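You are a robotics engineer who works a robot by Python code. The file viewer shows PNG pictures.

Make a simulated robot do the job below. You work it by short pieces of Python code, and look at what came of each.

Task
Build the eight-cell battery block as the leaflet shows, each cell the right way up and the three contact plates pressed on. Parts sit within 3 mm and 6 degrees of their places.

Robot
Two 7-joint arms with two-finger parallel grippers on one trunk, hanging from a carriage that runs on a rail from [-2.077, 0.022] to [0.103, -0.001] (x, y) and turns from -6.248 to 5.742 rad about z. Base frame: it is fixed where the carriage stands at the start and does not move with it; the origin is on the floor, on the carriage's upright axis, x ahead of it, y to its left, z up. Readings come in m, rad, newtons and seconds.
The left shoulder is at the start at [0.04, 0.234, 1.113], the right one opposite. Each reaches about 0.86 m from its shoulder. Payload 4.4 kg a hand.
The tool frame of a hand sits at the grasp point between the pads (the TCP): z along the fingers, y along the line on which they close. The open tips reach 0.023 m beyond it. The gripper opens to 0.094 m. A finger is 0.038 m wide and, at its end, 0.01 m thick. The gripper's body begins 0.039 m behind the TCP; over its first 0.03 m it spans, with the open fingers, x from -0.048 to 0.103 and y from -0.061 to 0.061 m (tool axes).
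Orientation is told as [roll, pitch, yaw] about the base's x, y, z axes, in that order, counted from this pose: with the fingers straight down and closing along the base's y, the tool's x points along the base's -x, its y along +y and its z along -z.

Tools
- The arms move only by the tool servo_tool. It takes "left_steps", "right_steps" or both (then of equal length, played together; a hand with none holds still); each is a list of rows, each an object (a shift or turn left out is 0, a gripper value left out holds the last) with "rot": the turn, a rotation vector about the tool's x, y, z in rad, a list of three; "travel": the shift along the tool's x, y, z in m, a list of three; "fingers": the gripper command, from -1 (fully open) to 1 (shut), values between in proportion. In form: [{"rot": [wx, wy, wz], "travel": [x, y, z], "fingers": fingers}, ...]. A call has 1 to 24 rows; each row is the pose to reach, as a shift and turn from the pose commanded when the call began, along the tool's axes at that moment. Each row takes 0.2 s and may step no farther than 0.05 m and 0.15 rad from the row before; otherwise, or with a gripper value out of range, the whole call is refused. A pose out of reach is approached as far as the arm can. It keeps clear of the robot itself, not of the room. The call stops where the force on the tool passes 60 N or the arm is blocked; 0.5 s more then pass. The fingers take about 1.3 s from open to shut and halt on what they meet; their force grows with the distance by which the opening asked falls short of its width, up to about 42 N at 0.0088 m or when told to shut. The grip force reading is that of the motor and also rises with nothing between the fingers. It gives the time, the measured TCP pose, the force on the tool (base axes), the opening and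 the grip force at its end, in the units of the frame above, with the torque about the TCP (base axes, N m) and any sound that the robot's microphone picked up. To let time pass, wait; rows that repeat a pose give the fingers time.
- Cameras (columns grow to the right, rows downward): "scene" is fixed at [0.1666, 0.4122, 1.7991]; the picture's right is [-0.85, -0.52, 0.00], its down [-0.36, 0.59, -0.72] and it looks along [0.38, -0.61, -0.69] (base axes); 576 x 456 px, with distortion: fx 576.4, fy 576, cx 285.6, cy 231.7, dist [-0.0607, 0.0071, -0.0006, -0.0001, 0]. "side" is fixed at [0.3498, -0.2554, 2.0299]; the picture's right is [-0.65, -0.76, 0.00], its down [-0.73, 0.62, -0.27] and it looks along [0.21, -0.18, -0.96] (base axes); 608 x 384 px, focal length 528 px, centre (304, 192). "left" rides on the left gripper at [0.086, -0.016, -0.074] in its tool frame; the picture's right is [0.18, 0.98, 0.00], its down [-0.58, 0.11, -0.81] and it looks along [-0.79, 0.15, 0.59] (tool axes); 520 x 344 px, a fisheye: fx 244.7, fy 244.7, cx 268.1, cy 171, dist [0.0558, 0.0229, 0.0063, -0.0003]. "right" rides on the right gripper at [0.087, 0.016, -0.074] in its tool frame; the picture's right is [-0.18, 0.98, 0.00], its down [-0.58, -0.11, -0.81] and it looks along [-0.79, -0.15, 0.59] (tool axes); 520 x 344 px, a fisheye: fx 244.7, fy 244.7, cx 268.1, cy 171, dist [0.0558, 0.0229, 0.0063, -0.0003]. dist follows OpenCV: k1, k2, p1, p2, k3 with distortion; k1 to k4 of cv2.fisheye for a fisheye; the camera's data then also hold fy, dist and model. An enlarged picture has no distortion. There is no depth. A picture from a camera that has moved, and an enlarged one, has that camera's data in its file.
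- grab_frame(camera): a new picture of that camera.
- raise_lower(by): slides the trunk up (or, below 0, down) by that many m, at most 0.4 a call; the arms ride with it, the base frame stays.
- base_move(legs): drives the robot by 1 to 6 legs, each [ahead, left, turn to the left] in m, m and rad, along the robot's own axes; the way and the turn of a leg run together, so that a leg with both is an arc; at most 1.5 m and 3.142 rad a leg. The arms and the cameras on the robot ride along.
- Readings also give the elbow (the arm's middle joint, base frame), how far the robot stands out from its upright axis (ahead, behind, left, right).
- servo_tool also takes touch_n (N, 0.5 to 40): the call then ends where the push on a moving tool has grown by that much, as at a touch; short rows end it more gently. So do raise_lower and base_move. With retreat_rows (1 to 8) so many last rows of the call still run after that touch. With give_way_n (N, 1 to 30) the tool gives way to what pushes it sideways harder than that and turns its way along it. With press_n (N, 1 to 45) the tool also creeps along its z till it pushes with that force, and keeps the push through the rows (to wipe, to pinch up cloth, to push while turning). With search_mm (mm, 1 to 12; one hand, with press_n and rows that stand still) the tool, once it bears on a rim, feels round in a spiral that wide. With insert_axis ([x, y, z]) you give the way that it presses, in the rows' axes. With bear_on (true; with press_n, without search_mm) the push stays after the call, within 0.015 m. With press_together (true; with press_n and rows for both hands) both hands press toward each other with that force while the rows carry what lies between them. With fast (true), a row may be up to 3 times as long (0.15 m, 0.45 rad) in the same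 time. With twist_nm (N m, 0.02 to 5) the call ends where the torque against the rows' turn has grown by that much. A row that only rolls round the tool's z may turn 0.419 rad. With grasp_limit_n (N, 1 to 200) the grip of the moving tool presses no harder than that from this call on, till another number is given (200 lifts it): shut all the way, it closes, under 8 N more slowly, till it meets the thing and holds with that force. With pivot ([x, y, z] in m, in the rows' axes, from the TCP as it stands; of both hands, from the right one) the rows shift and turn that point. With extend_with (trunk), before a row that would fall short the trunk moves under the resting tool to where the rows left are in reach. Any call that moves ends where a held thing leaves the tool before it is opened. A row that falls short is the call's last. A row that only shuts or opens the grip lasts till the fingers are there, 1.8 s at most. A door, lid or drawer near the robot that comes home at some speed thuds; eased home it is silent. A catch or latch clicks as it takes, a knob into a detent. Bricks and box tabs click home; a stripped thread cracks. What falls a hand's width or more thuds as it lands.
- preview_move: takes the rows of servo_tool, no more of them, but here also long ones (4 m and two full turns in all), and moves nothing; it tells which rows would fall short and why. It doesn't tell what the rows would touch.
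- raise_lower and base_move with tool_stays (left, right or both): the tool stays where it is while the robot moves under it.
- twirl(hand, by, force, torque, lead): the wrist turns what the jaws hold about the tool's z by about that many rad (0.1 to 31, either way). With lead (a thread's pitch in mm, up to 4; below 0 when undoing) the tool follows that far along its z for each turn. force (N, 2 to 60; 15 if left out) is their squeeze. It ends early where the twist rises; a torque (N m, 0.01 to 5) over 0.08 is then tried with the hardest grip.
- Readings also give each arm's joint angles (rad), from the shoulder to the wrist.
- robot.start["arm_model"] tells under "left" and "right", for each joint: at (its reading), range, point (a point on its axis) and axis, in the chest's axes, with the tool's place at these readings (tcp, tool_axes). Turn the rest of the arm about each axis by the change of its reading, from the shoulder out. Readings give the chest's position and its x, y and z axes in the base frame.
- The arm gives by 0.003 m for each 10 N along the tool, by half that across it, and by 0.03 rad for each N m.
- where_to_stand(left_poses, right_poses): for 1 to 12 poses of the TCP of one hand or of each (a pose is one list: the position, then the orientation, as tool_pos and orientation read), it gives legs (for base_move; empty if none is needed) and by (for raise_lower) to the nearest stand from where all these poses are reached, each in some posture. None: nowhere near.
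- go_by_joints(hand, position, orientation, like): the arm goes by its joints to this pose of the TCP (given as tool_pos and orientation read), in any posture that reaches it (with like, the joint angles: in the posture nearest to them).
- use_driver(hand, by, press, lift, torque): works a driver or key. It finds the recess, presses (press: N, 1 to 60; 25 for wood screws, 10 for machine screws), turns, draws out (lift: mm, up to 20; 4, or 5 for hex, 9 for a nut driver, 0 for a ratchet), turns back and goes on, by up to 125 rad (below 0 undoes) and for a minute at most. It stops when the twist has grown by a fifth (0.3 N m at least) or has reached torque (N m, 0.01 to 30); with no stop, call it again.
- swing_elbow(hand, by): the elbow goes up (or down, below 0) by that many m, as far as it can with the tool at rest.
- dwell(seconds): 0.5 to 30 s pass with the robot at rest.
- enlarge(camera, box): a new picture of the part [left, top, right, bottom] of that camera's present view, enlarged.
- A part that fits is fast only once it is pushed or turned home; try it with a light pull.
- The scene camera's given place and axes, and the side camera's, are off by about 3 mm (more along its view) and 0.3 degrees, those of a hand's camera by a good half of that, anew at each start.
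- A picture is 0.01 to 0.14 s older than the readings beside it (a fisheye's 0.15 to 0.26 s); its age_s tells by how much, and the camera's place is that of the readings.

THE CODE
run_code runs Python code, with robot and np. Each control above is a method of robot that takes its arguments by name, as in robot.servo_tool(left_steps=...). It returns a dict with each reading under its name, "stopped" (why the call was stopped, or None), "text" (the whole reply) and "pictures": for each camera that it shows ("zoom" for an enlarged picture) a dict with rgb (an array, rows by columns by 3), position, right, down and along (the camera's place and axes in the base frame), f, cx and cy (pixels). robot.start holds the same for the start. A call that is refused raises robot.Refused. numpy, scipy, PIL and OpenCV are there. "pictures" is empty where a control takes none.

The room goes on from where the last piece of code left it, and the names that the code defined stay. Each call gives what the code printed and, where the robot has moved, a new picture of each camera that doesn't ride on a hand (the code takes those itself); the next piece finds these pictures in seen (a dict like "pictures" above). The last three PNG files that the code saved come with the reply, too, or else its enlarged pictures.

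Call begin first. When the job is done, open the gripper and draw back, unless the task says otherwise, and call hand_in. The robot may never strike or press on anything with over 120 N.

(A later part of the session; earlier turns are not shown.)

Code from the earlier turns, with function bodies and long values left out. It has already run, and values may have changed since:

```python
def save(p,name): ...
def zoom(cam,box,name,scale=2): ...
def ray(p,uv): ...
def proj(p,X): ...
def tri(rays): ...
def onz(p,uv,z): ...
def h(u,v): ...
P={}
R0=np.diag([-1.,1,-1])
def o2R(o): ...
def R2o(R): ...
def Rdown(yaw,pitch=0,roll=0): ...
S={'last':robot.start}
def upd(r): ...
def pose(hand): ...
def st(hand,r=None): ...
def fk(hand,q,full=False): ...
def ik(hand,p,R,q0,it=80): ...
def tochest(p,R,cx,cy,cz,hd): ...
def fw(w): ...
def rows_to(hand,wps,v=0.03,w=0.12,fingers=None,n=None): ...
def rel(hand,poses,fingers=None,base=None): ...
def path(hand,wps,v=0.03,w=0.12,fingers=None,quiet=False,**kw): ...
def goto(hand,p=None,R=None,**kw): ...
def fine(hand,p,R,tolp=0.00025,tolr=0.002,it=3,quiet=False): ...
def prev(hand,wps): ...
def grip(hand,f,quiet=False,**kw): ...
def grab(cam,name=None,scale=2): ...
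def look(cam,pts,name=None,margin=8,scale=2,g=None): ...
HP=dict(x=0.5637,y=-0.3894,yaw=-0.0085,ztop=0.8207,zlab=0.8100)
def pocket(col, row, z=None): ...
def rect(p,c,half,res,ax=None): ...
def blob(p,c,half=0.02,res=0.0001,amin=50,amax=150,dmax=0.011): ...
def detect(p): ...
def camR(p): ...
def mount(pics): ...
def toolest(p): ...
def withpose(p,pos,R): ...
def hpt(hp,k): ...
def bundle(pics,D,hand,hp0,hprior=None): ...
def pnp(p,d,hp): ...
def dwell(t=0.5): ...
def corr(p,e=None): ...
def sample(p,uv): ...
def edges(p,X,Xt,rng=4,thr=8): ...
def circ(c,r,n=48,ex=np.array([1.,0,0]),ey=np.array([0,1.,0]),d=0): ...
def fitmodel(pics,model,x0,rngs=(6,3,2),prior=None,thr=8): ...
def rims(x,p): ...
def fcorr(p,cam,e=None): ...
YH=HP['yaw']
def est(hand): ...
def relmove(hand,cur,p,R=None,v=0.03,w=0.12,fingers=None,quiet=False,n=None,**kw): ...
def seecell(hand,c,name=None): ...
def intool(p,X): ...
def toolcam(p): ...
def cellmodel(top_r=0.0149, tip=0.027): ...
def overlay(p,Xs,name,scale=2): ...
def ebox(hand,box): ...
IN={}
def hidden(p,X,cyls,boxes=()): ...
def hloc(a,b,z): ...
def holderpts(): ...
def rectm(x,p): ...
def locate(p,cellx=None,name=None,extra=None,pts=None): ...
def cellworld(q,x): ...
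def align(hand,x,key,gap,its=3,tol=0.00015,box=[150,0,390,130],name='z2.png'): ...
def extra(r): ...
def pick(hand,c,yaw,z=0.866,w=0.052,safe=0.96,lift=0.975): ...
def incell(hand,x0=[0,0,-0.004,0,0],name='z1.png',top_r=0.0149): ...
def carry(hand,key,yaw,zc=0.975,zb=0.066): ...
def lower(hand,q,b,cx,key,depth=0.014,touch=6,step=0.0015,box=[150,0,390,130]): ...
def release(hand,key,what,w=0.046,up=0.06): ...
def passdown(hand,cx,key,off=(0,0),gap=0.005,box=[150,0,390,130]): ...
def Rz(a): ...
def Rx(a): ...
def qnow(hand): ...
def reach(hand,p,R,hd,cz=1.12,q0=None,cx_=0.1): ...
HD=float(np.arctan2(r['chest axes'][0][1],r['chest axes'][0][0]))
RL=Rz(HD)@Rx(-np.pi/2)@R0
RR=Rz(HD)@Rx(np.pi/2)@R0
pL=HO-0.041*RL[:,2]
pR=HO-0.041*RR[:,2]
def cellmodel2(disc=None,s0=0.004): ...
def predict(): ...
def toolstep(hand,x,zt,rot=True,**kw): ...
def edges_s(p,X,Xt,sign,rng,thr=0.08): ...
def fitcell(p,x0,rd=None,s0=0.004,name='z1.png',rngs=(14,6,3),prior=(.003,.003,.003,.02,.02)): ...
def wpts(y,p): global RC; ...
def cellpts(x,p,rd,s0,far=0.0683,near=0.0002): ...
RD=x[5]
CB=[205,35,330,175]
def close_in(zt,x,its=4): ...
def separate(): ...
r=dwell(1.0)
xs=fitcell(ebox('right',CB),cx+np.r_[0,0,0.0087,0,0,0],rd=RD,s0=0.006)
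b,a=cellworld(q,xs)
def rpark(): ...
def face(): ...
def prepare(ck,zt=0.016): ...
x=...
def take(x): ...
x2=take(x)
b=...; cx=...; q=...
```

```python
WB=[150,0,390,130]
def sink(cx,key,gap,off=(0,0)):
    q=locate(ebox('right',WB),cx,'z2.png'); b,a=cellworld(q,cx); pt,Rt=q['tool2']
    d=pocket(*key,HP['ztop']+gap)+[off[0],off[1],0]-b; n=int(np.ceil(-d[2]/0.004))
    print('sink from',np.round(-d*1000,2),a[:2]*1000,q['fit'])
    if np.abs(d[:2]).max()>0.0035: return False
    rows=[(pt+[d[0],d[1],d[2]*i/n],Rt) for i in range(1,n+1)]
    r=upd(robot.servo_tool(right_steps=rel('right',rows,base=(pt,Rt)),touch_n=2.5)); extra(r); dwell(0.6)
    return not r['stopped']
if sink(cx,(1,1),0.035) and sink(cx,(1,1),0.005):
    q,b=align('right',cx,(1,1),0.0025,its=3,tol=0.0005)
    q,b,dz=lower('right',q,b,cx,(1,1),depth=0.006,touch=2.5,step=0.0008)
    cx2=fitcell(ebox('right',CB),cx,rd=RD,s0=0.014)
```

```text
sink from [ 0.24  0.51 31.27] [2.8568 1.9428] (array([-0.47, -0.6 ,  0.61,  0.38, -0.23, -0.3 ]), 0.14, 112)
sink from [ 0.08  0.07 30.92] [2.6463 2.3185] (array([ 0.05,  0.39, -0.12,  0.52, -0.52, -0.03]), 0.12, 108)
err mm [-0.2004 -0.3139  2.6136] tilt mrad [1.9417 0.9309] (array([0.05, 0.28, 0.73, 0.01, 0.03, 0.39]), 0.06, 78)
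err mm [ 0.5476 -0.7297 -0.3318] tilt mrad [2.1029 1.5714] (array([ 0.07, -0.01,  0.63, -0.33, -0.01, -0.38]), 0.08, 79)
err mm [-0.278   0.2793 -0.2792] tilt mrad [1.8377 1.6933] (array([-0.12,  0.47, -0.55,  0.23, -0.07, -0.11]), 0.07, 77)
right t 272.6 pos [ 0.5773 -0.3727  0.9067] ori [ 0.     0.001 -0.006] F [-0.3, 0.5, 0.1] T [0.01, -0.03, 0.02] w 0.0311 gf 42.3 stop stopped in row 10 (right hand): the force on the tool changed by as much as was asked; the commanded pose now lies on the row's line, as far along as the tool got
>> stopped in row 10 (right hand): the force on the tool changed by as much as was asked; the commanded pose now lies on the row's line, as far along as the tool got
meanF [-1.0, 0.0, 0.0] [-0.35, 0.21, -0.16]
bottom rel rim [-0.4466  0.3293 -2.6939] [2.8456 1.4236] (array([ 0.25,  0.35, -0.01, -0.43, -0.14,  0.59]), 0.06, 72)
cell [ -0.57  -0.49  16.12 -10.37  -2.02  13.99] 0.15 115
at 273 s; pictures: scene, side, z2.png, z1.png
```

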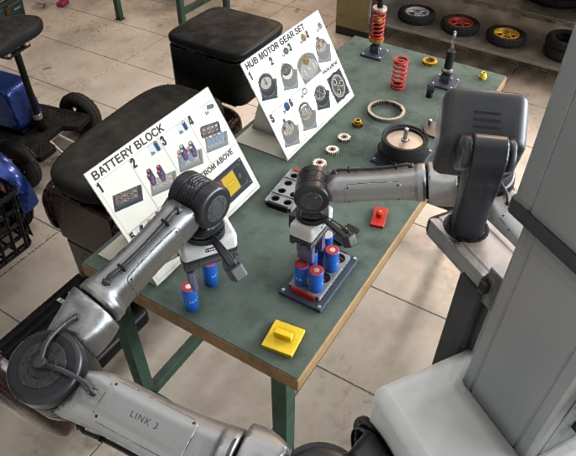

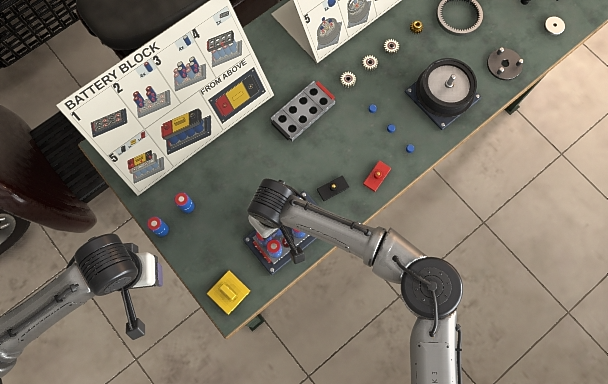

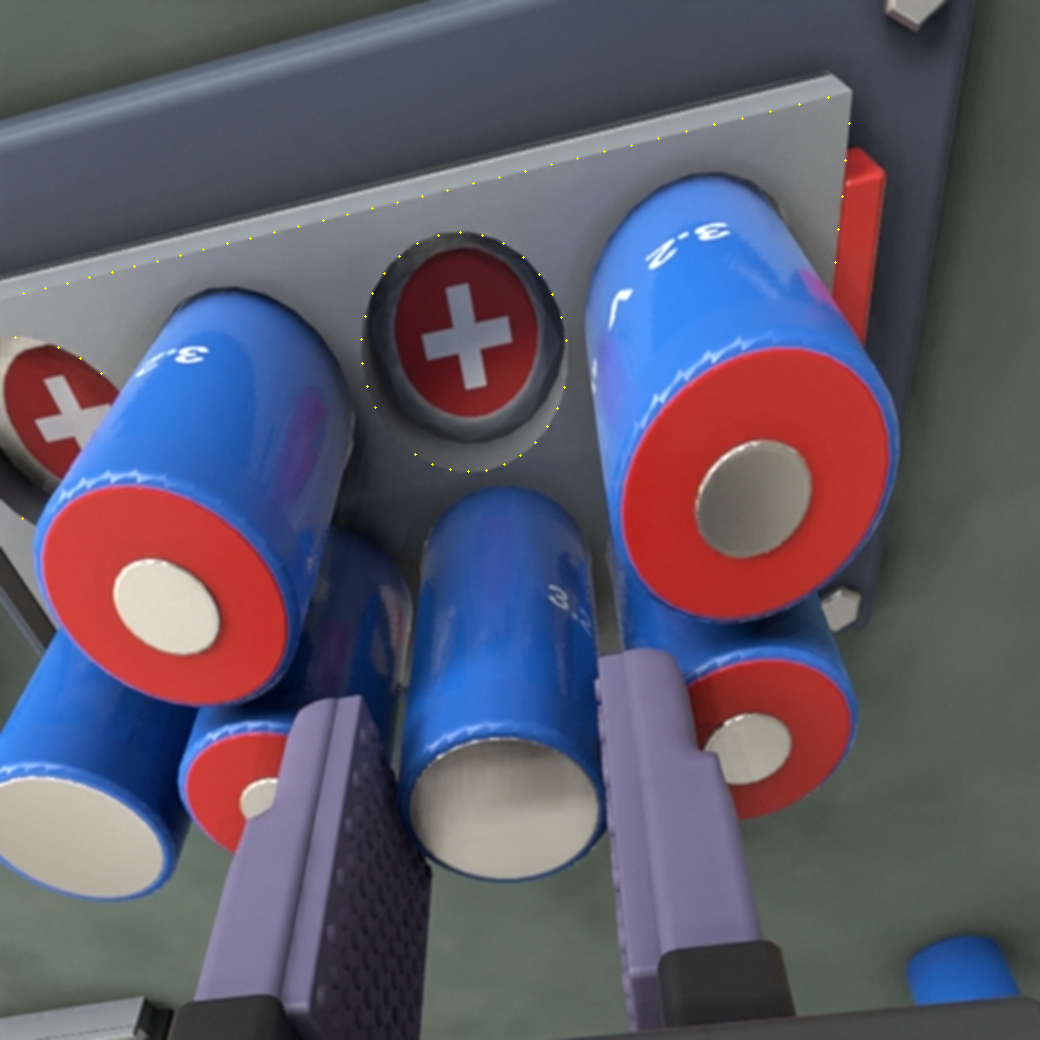

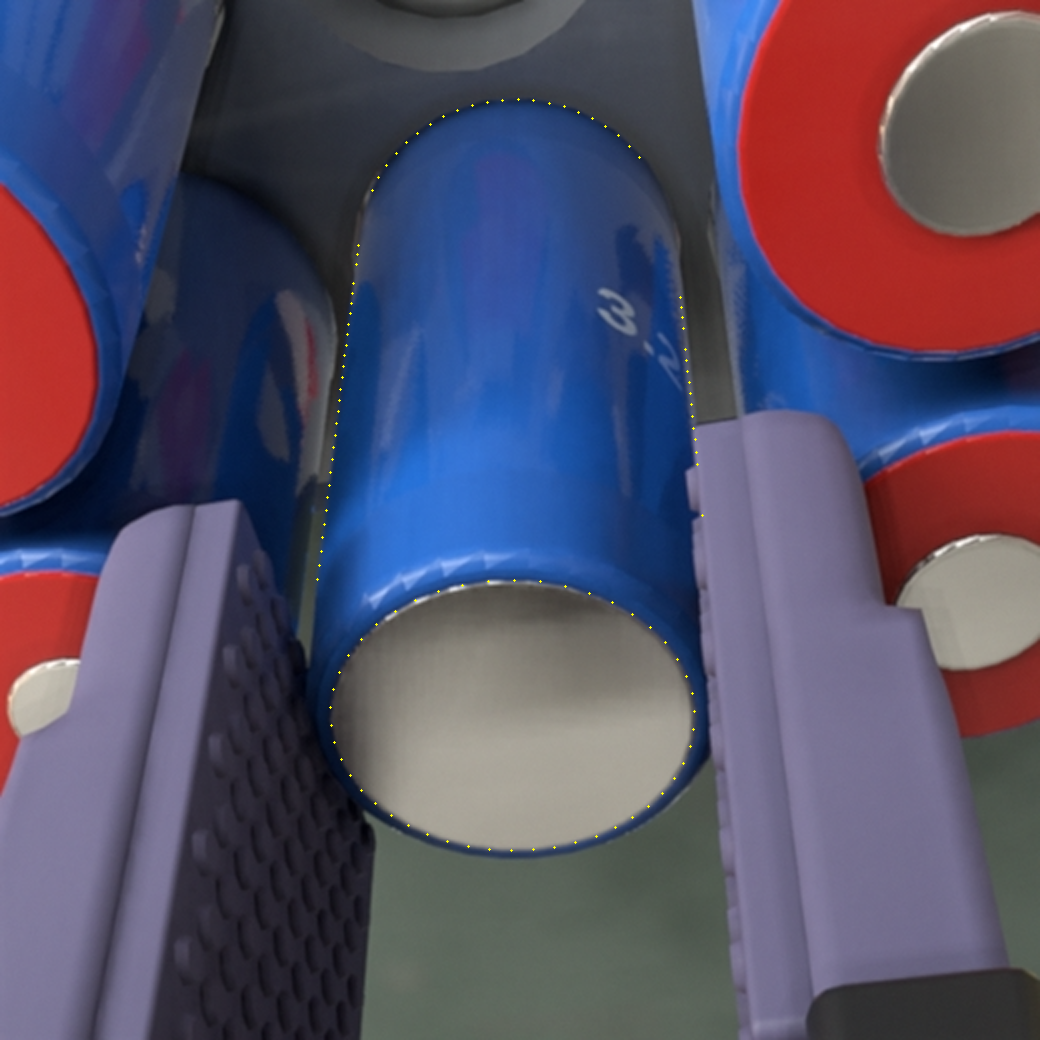

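```python
def slide(cx,key):
    r=grip('right',fw(0.0355)); extra(r); r=dwell(1.0); extra(r)
    xs=fitcell(ebox('right',CB),cx+np.r_[0,0,0.0078,0,0,0],rd=RD,s0=0.006,name='z3.png')
    q=locate(ebox('right',WB),xs,'z2.png'); b,a=cellworld(q,xs); e=(b-pocket(*key,HP['ztop'])); print('seated?',e*1000,a[:2]*1000)
    if e[2]<-0.0094: IN[key]='red down'; return True
    return False
x=None
if slide(cx,(1,1)) and rpark(): x=prepare('c1')
```

```text
right t 274.3 pos [ 0.5773 -0.3725  0.9068] ori [ 0.     0.    -0.006] F [-0.3, -1.2, 2.7] T [-0.01, -0.05, -0.05] w 0.0358 gf 0.0 stop None
cell [ -1.15  -1.18  23.91 -18.03 -11.69  13.99] 0.35 101
seated? [  1.4326  -1.1502 -10.7462] [ 18.256  -11.0605]
right t 281.6 pos [ 0.4388 -0.4258  1.061 ] ori [ 1.565 -0.002 -0.606] F [0.0, 0.8, 0.8] T [0.0, -0.01, 0.03] w 0.0519 gf 0.0 stop None
in tool [ 0.0283  0.3526 -4.1994] [-0.0003 -0.003  -0.6029]
left t 287.9 pos [ 0.7566 -0.1642  0.8651] ori [ 0.    -0.003 -0.603] F [0.2, 0.4, -0.3] T [-0.03, 0.01, 0.02] w 0.0316 gf 42.2 stop None
left t 289.6 pos [ 0.7564 -0.1651  0.9751] ori [ 0.001 -0.003 -0.603] F [0.5, -0.2, -0.6] T [-0.01, 0.04, 0.02] w 0.0316 gf 42.1 stop None
cell [-4.59 -0.49 39.39  8.12  5.   13.99] 0.13 113
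   kin [-2.2527  0.0948 39.819   6.9659  2.6136]
cell [-0.64  0.08 16.34  8.53  5.32 13.99] 0.16 112
   kin [ 2.3384 -0.398  17.009   6.9805  1.6137]
at 297 s; pictures: scene, side, z3.png, z2.png, z1.png
```

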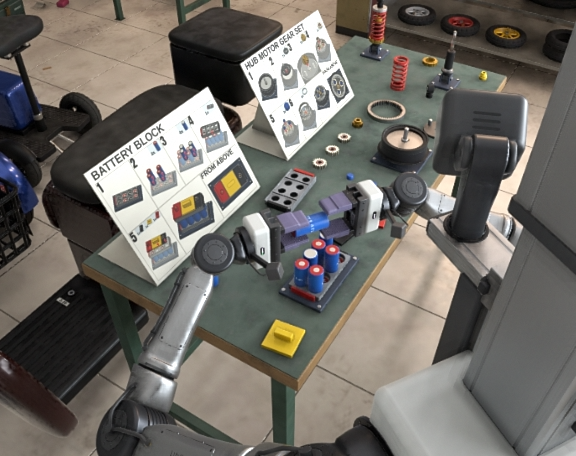

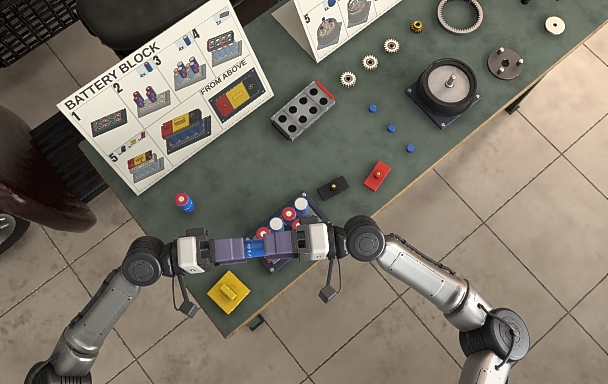

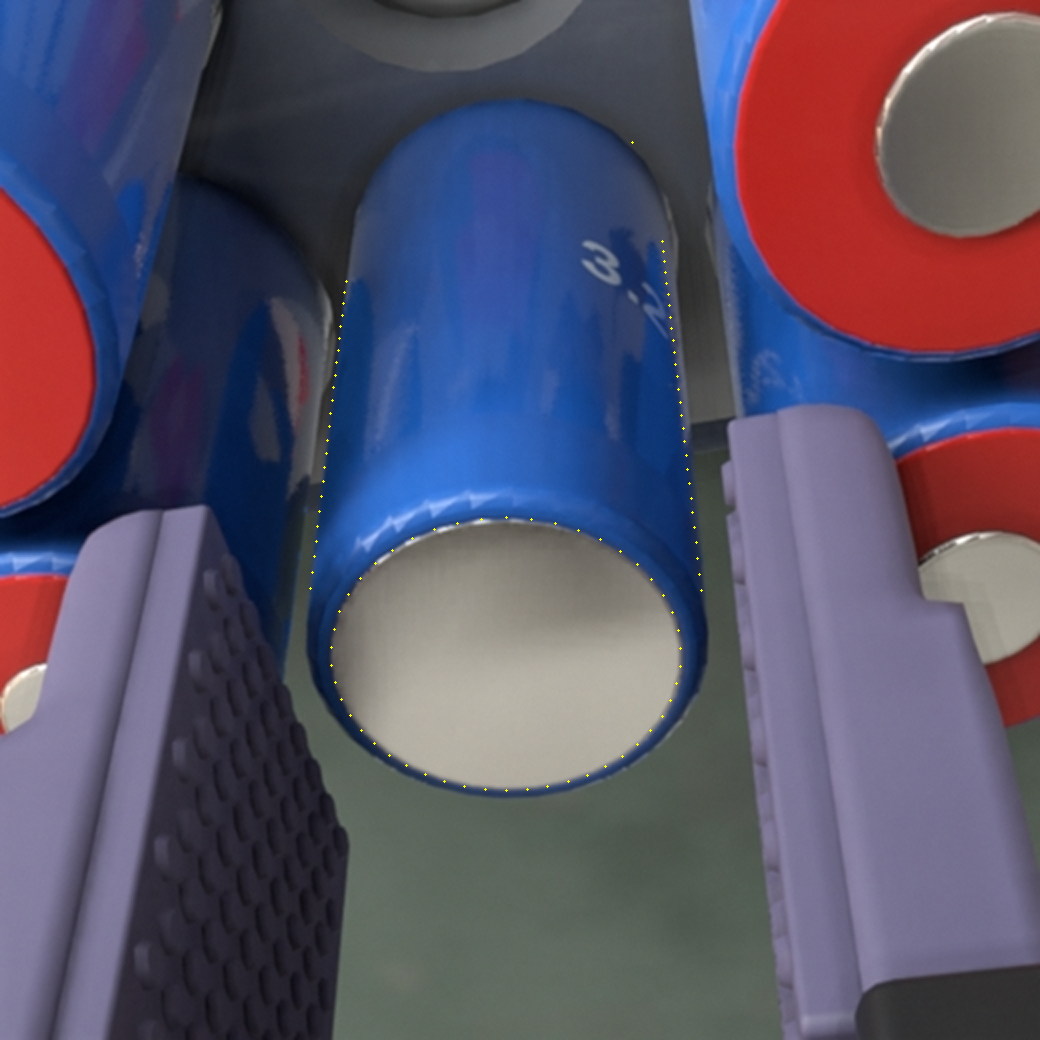

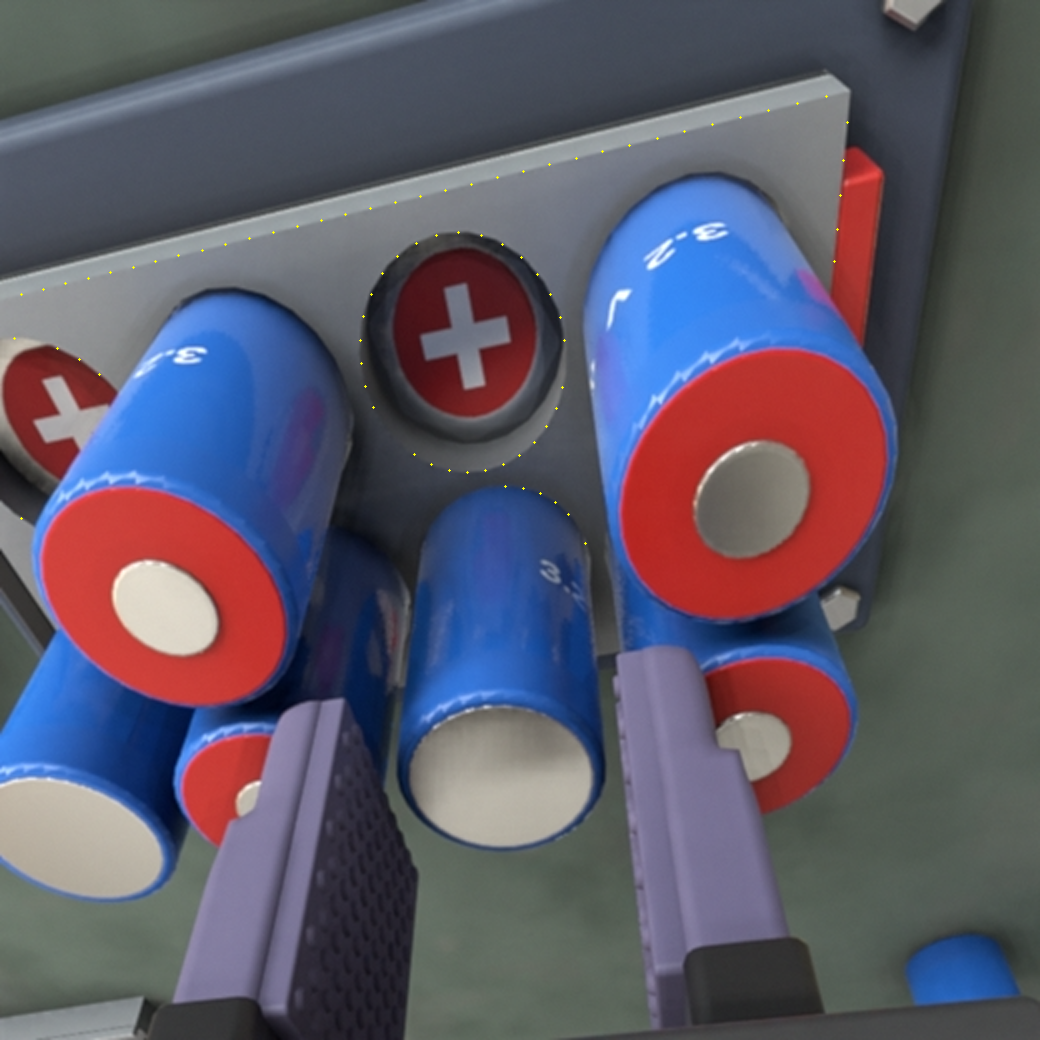

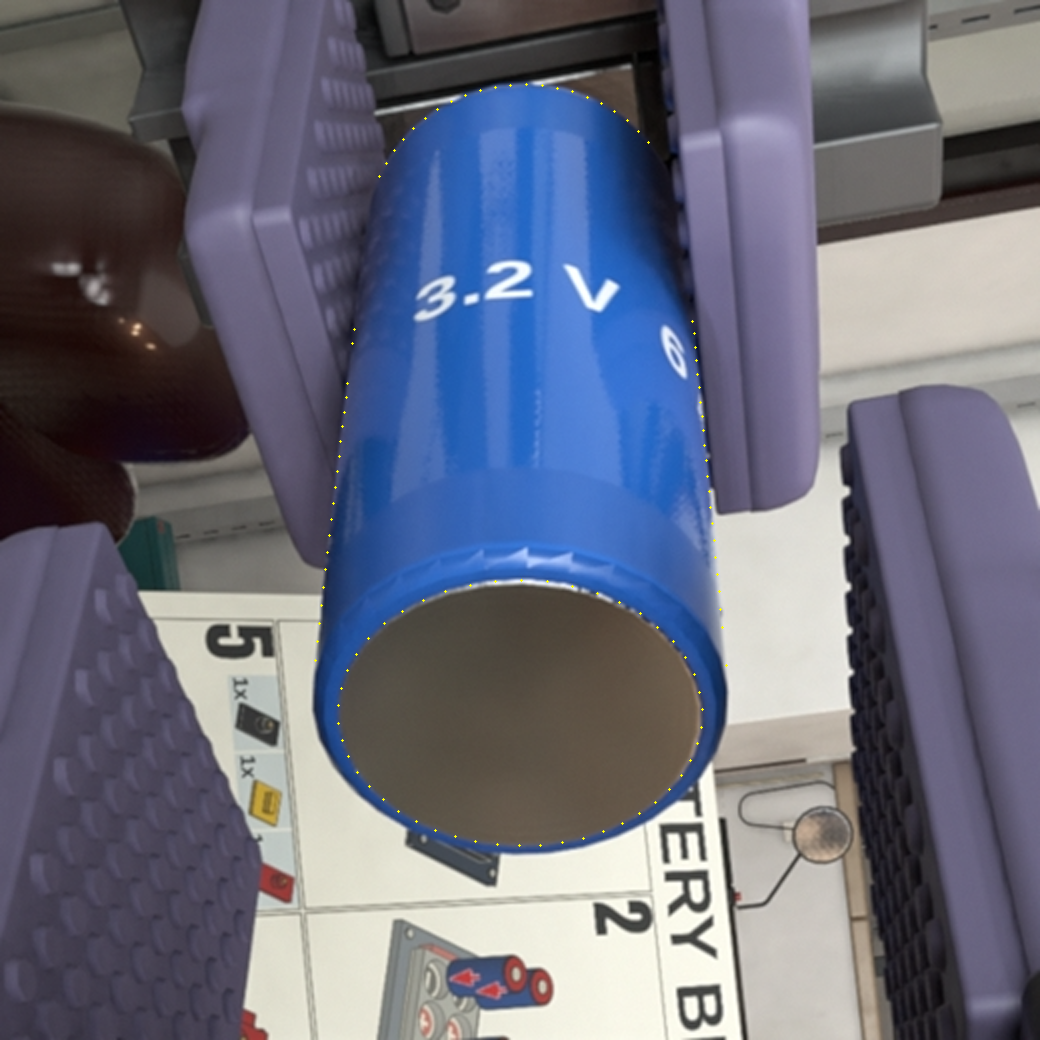

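```python
def put(x,key,off=(0,0)):
    x2=take(x)
    if not(x2 is not None and separate() and carry('right',key,YH,zc=1.0,zb=0.0855+0.004)): return None
    dwell(0.5)
    cx=fitcell(ebox('right',CB),x2,rd=RD,s0=0.014)
    q,b=align('right',cx,key,0.066,its=3,tol=0.0008)
    if not(sink(cx,key,0.035,off) and sink(cx,key,0.005)): return None
    q,b=align('right',cx,key,0.0025,its=3,tol=0.0005)
    q,b,dz=lower('right',q,b,cx,key,depth=0.0065,touch=2.5,step=0.0008)
    fitcell(ebox('right',CB),cx,rd=RD,s0=0.014)
    return cx,dz
res=put(x,(1,0),(-0.001,0)); print(res)
```

```text
right t 298.0 pos [ 0.5096 -0.33    1.0597] ori [ 1.574  0.003 -0.596] F [-0.6, 0.4, 0.3] T [0.08, 0.01, -0.02] w 0.0312 gf 42.4 stop None
cell [-0.58 -0.38 16.29  1.55  2.29 13.99] 0.15 99
cell [-0.64 -0.41 16.36  2.27  1.81 13.99] 0.21 113
left t 306.2 pos [ 0.6299 -0.1016  1.0626] ori [-0.002 -0.005 -0.603] F [-0.5, -0.4, -0.2] T [0.0, -0.05, 0.0] w 0.0564 gf 0.2 stop None
right t 311.3 pos [ 0.5089 -0.3292  1.0589] ori [ 0.002  0.002 -0.601] F [-0.4, 0.4, 0.0] T [-0.01, 0.01, 0.01] w 0.0312 gf 42.5 stop None
cell [-0.34 -0.4  16.09  1.52  5.36 13.99] 0.23 117
err mm [-0.4967  0.4876  5.1438] tilt mrad [2.2888 1.4417] (array([-0.59,  0.18,  0.92,  0.48, -0.16,  0.44]), 0.12, 93)
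err mm [ 0.4107 -1.0886  0.6145] tilt mrad [2.0334 1.472 ] (array([-0.7 ,  0.2 , -0.44,  0.61, -0.21,  0.35]), 0.12, 90)
err mm [ 0.2368  0.1401 -0.0765] tilt mrad [2.0935 0.4325] (array([-0.48, -0.2 ,  0.26, -0.01, -0.18,  0.24]), 0.09, 90)
sink from [ 1.24  0.14 30.92] [2.0469 0.4183] (array([-0.47, -0.2 ,  0.26, -0.02, -0.13,  0.26]), 0.1, 91)
sink from [-0.99 -0.16 31.27] [1.8899 1.4999] (array([-0.42,  0.26,  0.08, -0.29, -0.29,  0.61]), 0.07, 88)
err mm [ 0.6517 -0.1311  1.1368] tilt mrad [ 2.5135 -1.1681] (array([-0.41, -0.8 ,  0.31, -2.35, -0.17,  0.14]), 0.06, 79)
err mm [-0.1959 -0.324  -0.0497] tilt mrad [2.1042 0.329 ] (array([-0.35, -0.12, -0.2 , -0.65, -0.36,  0.33]), 0.06, 74)
right t 326.5 pos [ 0.5414 -0.3726  0.9069] ori [-0.003 -0.003 -0.012] F [0.1, -0.6, 1.1] T [0.07, 0.02, -0.02] w 0.0312 gf 41.9 stop stopped in row 11 (right hand): the force on the tool changed by as much as was asked; the commanded pose now lies on the row's line, as far along as the tool got
>> stopped in row 11 (right hand): the force on the tool changed by as much as was asked; the commanded pose now lies on the row's line, as far along as the tool got
meanF [-0.8, -0.5, 0.7] [0.03, 0.14, 0.03]
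bottom rel rim [-0.2659  0.5725 -2.8765] [2.6577 2.1641] (array([-0.04,  0.28,  0.37, -0.22, -0.66, -0.01]), 0.07, 75)
cell [-0.9  -0.56 16.74 -9.04 -3.21 13.99] 0.34 118
(array([-0.0003, -0.0004,  0.0161,  0.0015,  0.0054,  0.014 ]), np.float64(-0.002876460281723947))
at 327 s; pictures: scene, side, z2.png, z1.png
```

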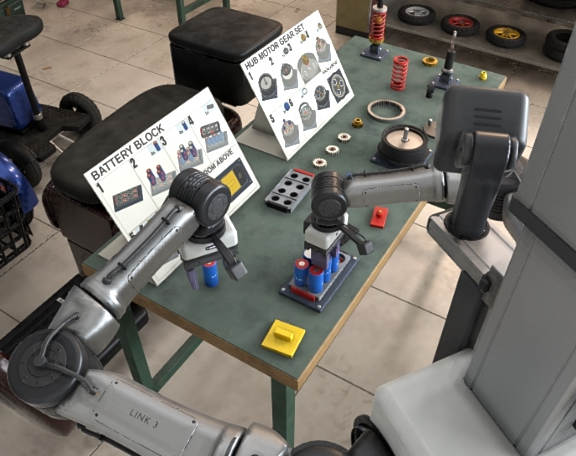

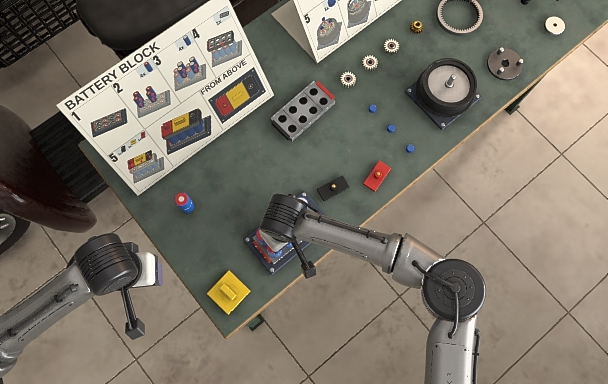

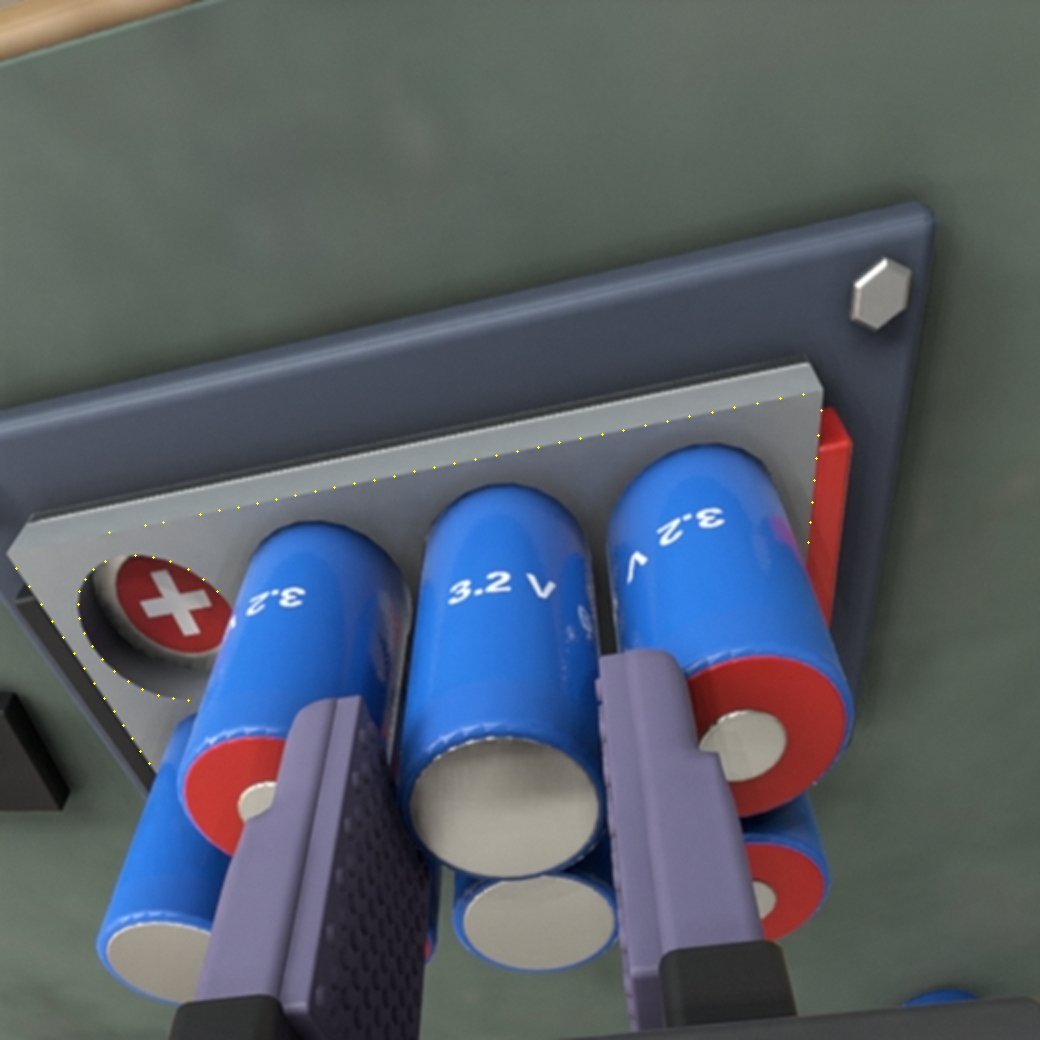

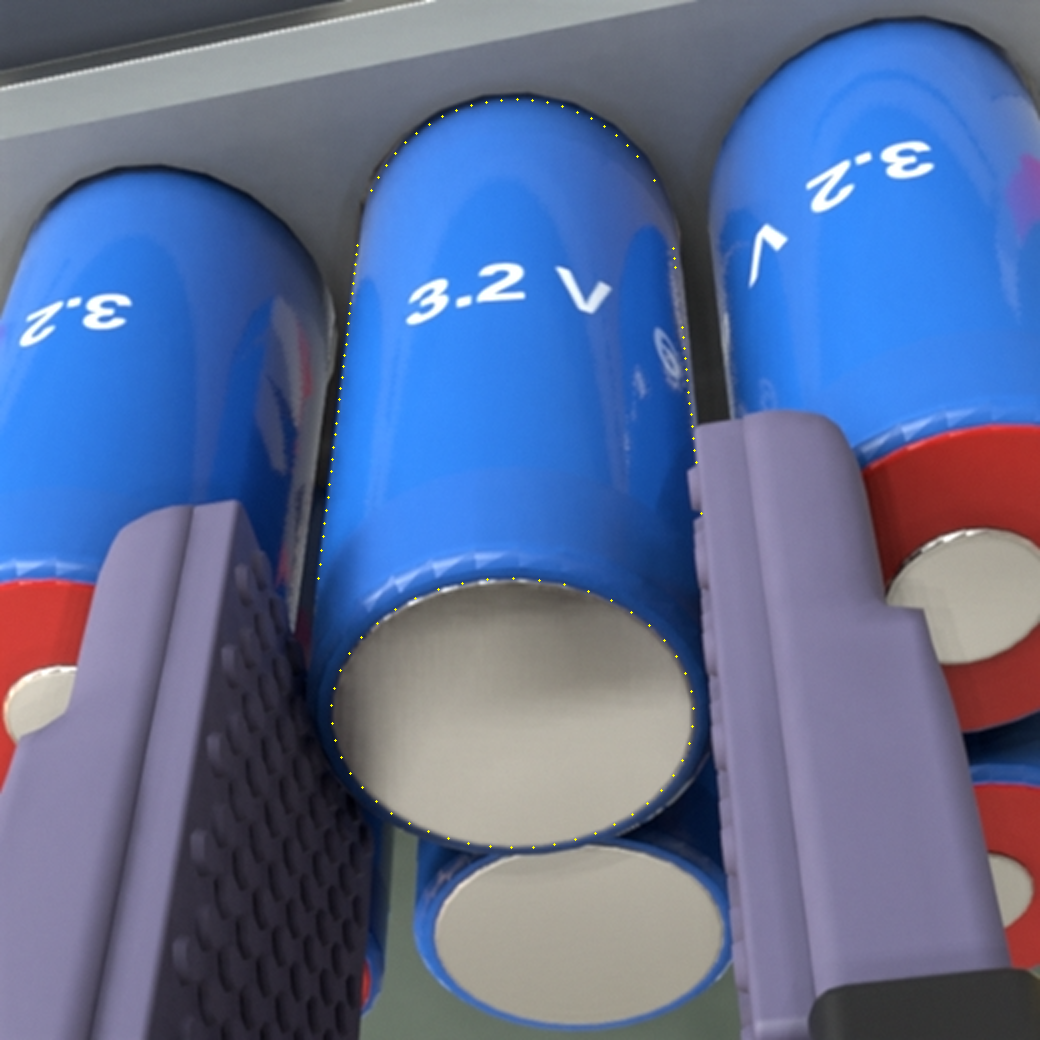

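```python
x=None
if slide(res[0],(1,0)) and rpark(): x=prepare('c2')
```

```text
right t 328.4 pos [ 0.5414 -0.3727  0.9069] ori [-0.003 -0.003 -0.012] F [-0.7, -0.2, 1.9] T [0.03, 0.02, 0.02] w 0.0352 gf 0.1 stop None
cell [ -1.37  -1.09  24.01 -14.92  -8.36  13.99] 0.33 106
seated? [  1.8952  -1.0451 -10.9221] [17.5239 -9.6627]
right t 335.6 pos [ 0.4379 -0.4262  1.0597] ori [ 1.573  0.003 -0.598] F [1.6, 1.0, -0.7] T [0.02, -0.01, -0.03] w 0.052 gf 0.1 stop None
in tool [ 0.553  -1.0223 -2.7944] [ 0.0064 -0.0008 -0.5929]
left t 342.1 pos [ 0.7656 -0.246   0.8671] ori [ 0.007 -0.001 -0.593] F [-0.6, -0.2, -0.2] T [-0.01, 0.0, -0.03] w 0.0313 gf 41.9 stop None
left t 343.8 pos [ 0.7654 -0.2471  0.9747] ori [ 0.007 -0.001 -0.593] F [-0.9, 0.5, -2.8] T [-0.01, -0.03, 0.01] w 0.0313 gf 41.8 stop None
cell [ 1.07 -1.25 40.69  0.52  2.42 13.99] 0.14 116
   kin [ 0.1329 -0.0878 42.837   0.9924  0.5926]
cell [ 1.67  0.28 16.71  0.92  2.77 13.99] 0.17 112
   kin [ 0.3025  1.2921 17.9042  0.9924  0.5926]
cell [-0.21 -0.2  15.92  1.04  2.52 13.99] 0.18 111
   kin [ 0.6027 -0.0065 17.4529  0.9924  0.5926]
at 353 s; pictures: scene, side, z3.png, z2.png, z1.png
```

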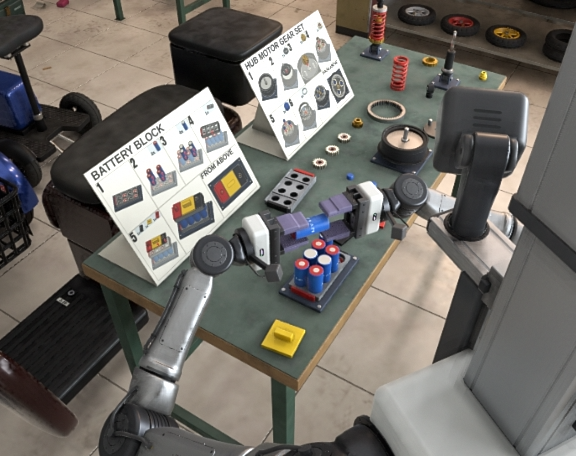

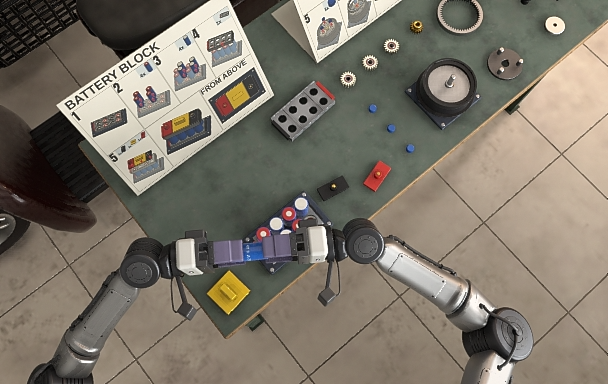

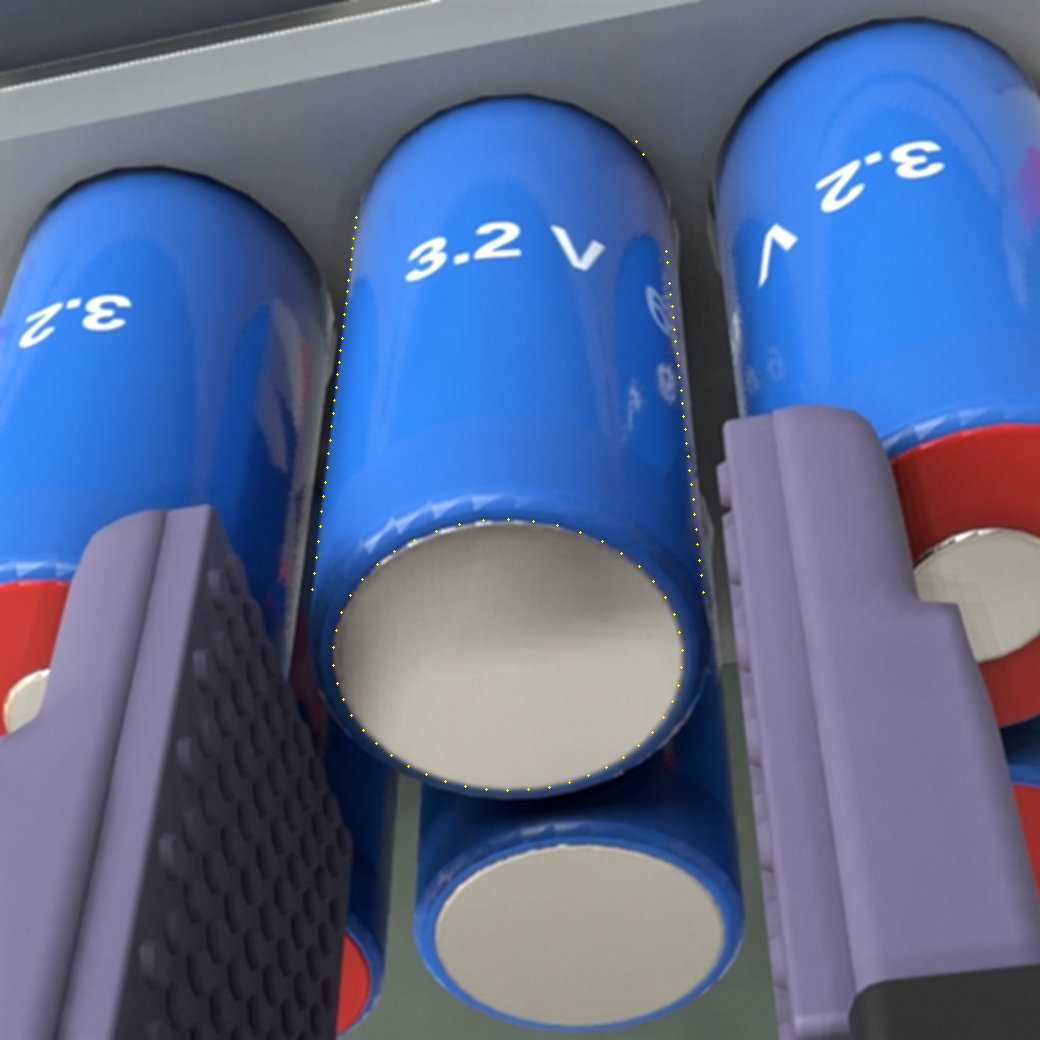

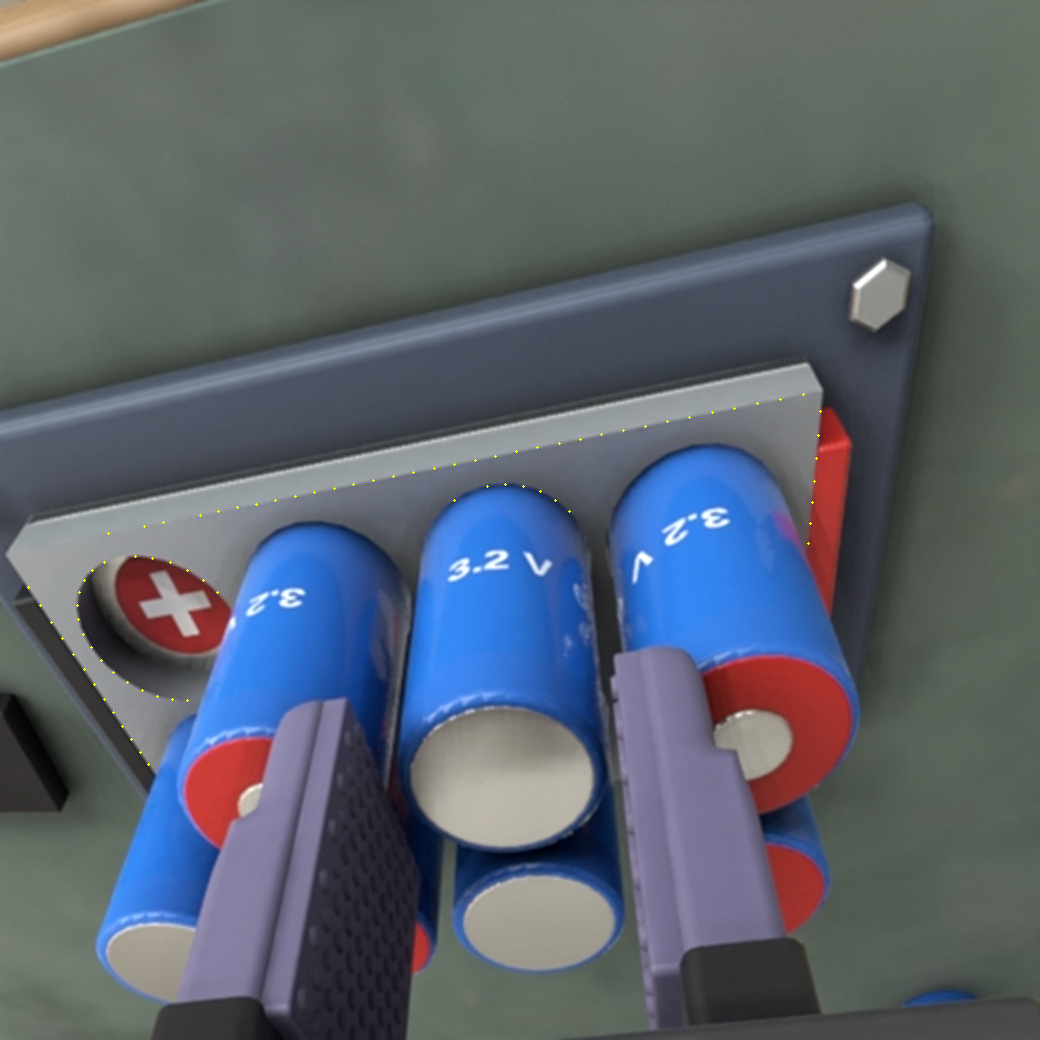

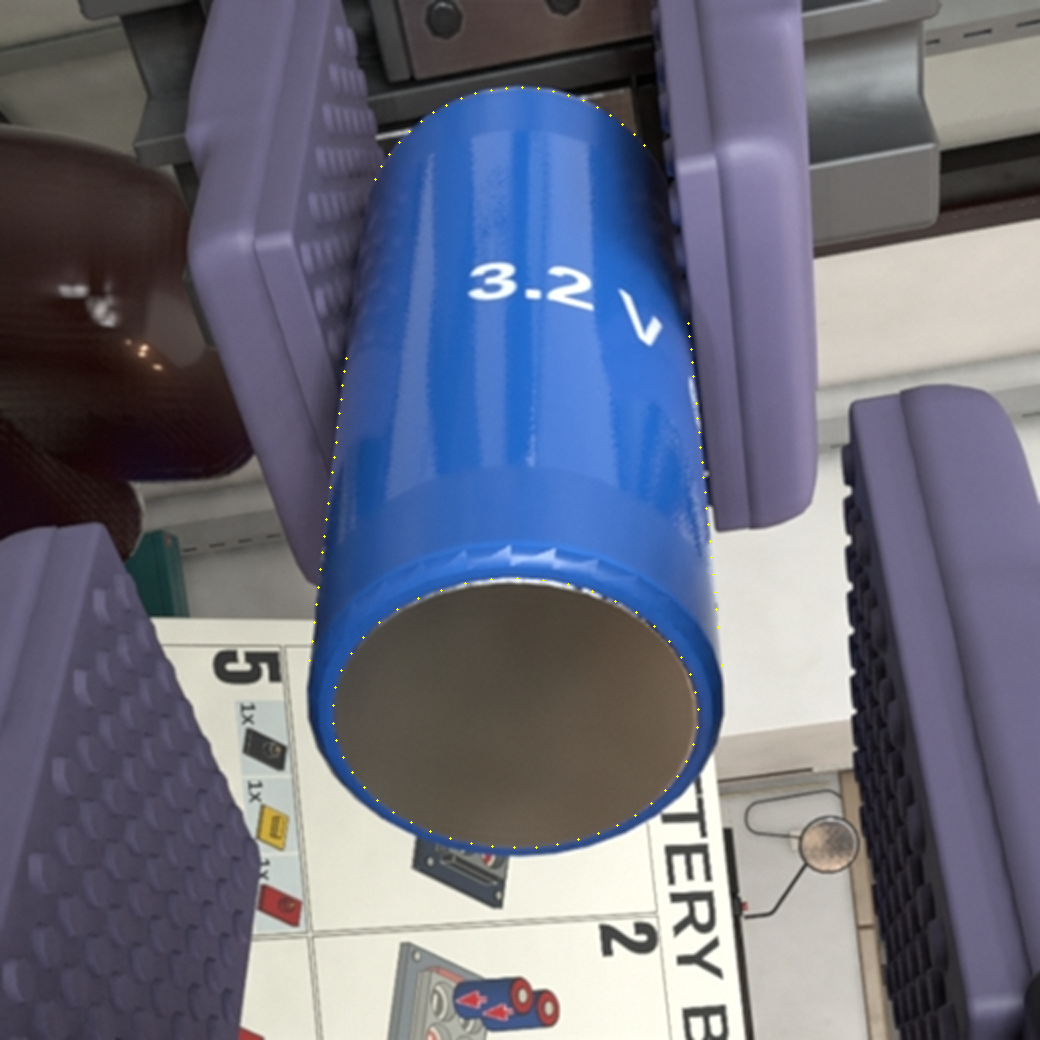

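```python
res=put(x,(3,0),(-0.001,-0.001)); print(res)
```

```text
right t 353.9 pos [ 0.5063 -0.3241  1.061 ] ori [ 1.561  0.002 -0.598] F [0.1, 0.2, 0.5] T [-0.16, 0.05, 0.0] w 0.0312 gf 41.8 stop None
cell [-0.36 -0.43 15.68  0.14  8.67 13.99] 0.14 97
cell [-0.36 -0.42 15.67  0.65  7.9  13.99] 0.17 109
left t 362.0 pos [ 0.6304 -0.1015  1.0604] ori [ 0.001 -0.005 -0.607] F [-0.8, -0.7, -0.1] T [-0.01, 0.02, -0.02] w 0.0564 gf 0.0 stop None
right t 367.1 pos [ 0.5061 -0.3235  1.0613] ori [ 0.    -0.001 -0.602] F [0.1, 0.3, 0.3] T [-0.01, -0.03, -0.01] w 0.0312 gf 42.3 stop None
cell [-0.11 -0.44 15.46 -0.12  9.94 13.99] 0.15 114
err mm [-1.7016  1.8059  4.4526] tilt mrad [ 4.8037 13.1601] (array([ 0.24, -0.15, -0.  , -0.41, -0.41,  0.57]), 0.06, 58)
err mm [-0.0135 -0.0275 -0.16  ] tilt mrad [0.186  1.7167] (array([-0.22,  0.57, -0.04,  0.02,  0.1 ,  1.43]), 0.05, 57)
sink from [ 1.    0.97 30.81] [0.2017 1.7162] (array([-0.2 ,  0.56, -0.07,  0.02,  0.09,  1.53]), 0.06, 57)
sink from [ 0.42 -1.67 29.76] [-0.1482  1.142 ] (array([-0.41,  0.48, -0.16, -0.02,  0.19,  0.91]), 0.06, 55)
err mm [0.4027 0.0892 3.0605] tilt mrad [0.7355 1.8161] (array([-0.58,  0.13, -0.14, -0.23,  0.11,  1.  ]), 0.05, 46)
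err mm [-0.8898 -0.3441 -0.1036] tilt mrad [1.0842 0.6393] (array([-0.7 ,  0.3 , -0.18, -0.16,  0.18,  1.29]), 0.03, 35)
err mm [ 0.9524 -0.0966  0.6741] tilt mrad [0.4662 1.7626] (array([-0.39,  1.03, -0.57, -0.1 ,  0.13,  1.4 ]), 0.04, 44)
err mm [-0.8392  0.3223  0.4482] tilt mrad [0.3734 0.9877] (array([-0.72,  0.53, -0.2 , -0.03,  0.17,  0.62]), 0.03, 35)
right t 383.5 pos [ 0.5395 -0.4463  0.9086] ori [-0.007 -0.001 -0.013] F [0.2, 0.1, 0.8] T [0.05, -0.02, 0.01] w 0.0312 gf 41.8 stop stopped in row 10 (right hand): the force on the tool changed by as much as was asked; the commanded pose now lies on the row's line, as far along as the tool got
>> stopped in row 10 (right hand): the force on the tool changed by as much as was asked; the commanded pose now lies on the row's line, as far along as the tool got
meanF [-0.1, 0.0, 0.4] [-0.19, -0.03, 0.43]
bottom rel rim [-0.4168  0.1339 -1.7449] [0.6007 2.5859] (array([ 0.08,  1.03, -0.03, -0.  , -0.06,  0.4 ]), 0.03, 34)
cell [-0.39 -0.52 15.78 -5.55  6.65 13.99] 0.24 109
(array([-0.0001, -0.0004,  0.0155, -0.0001,  0.0099,  0.014 ]), np.float64(-0.0017448567711576546))
at 384 s; pictures: scene, side, z2.png, z1.png
```

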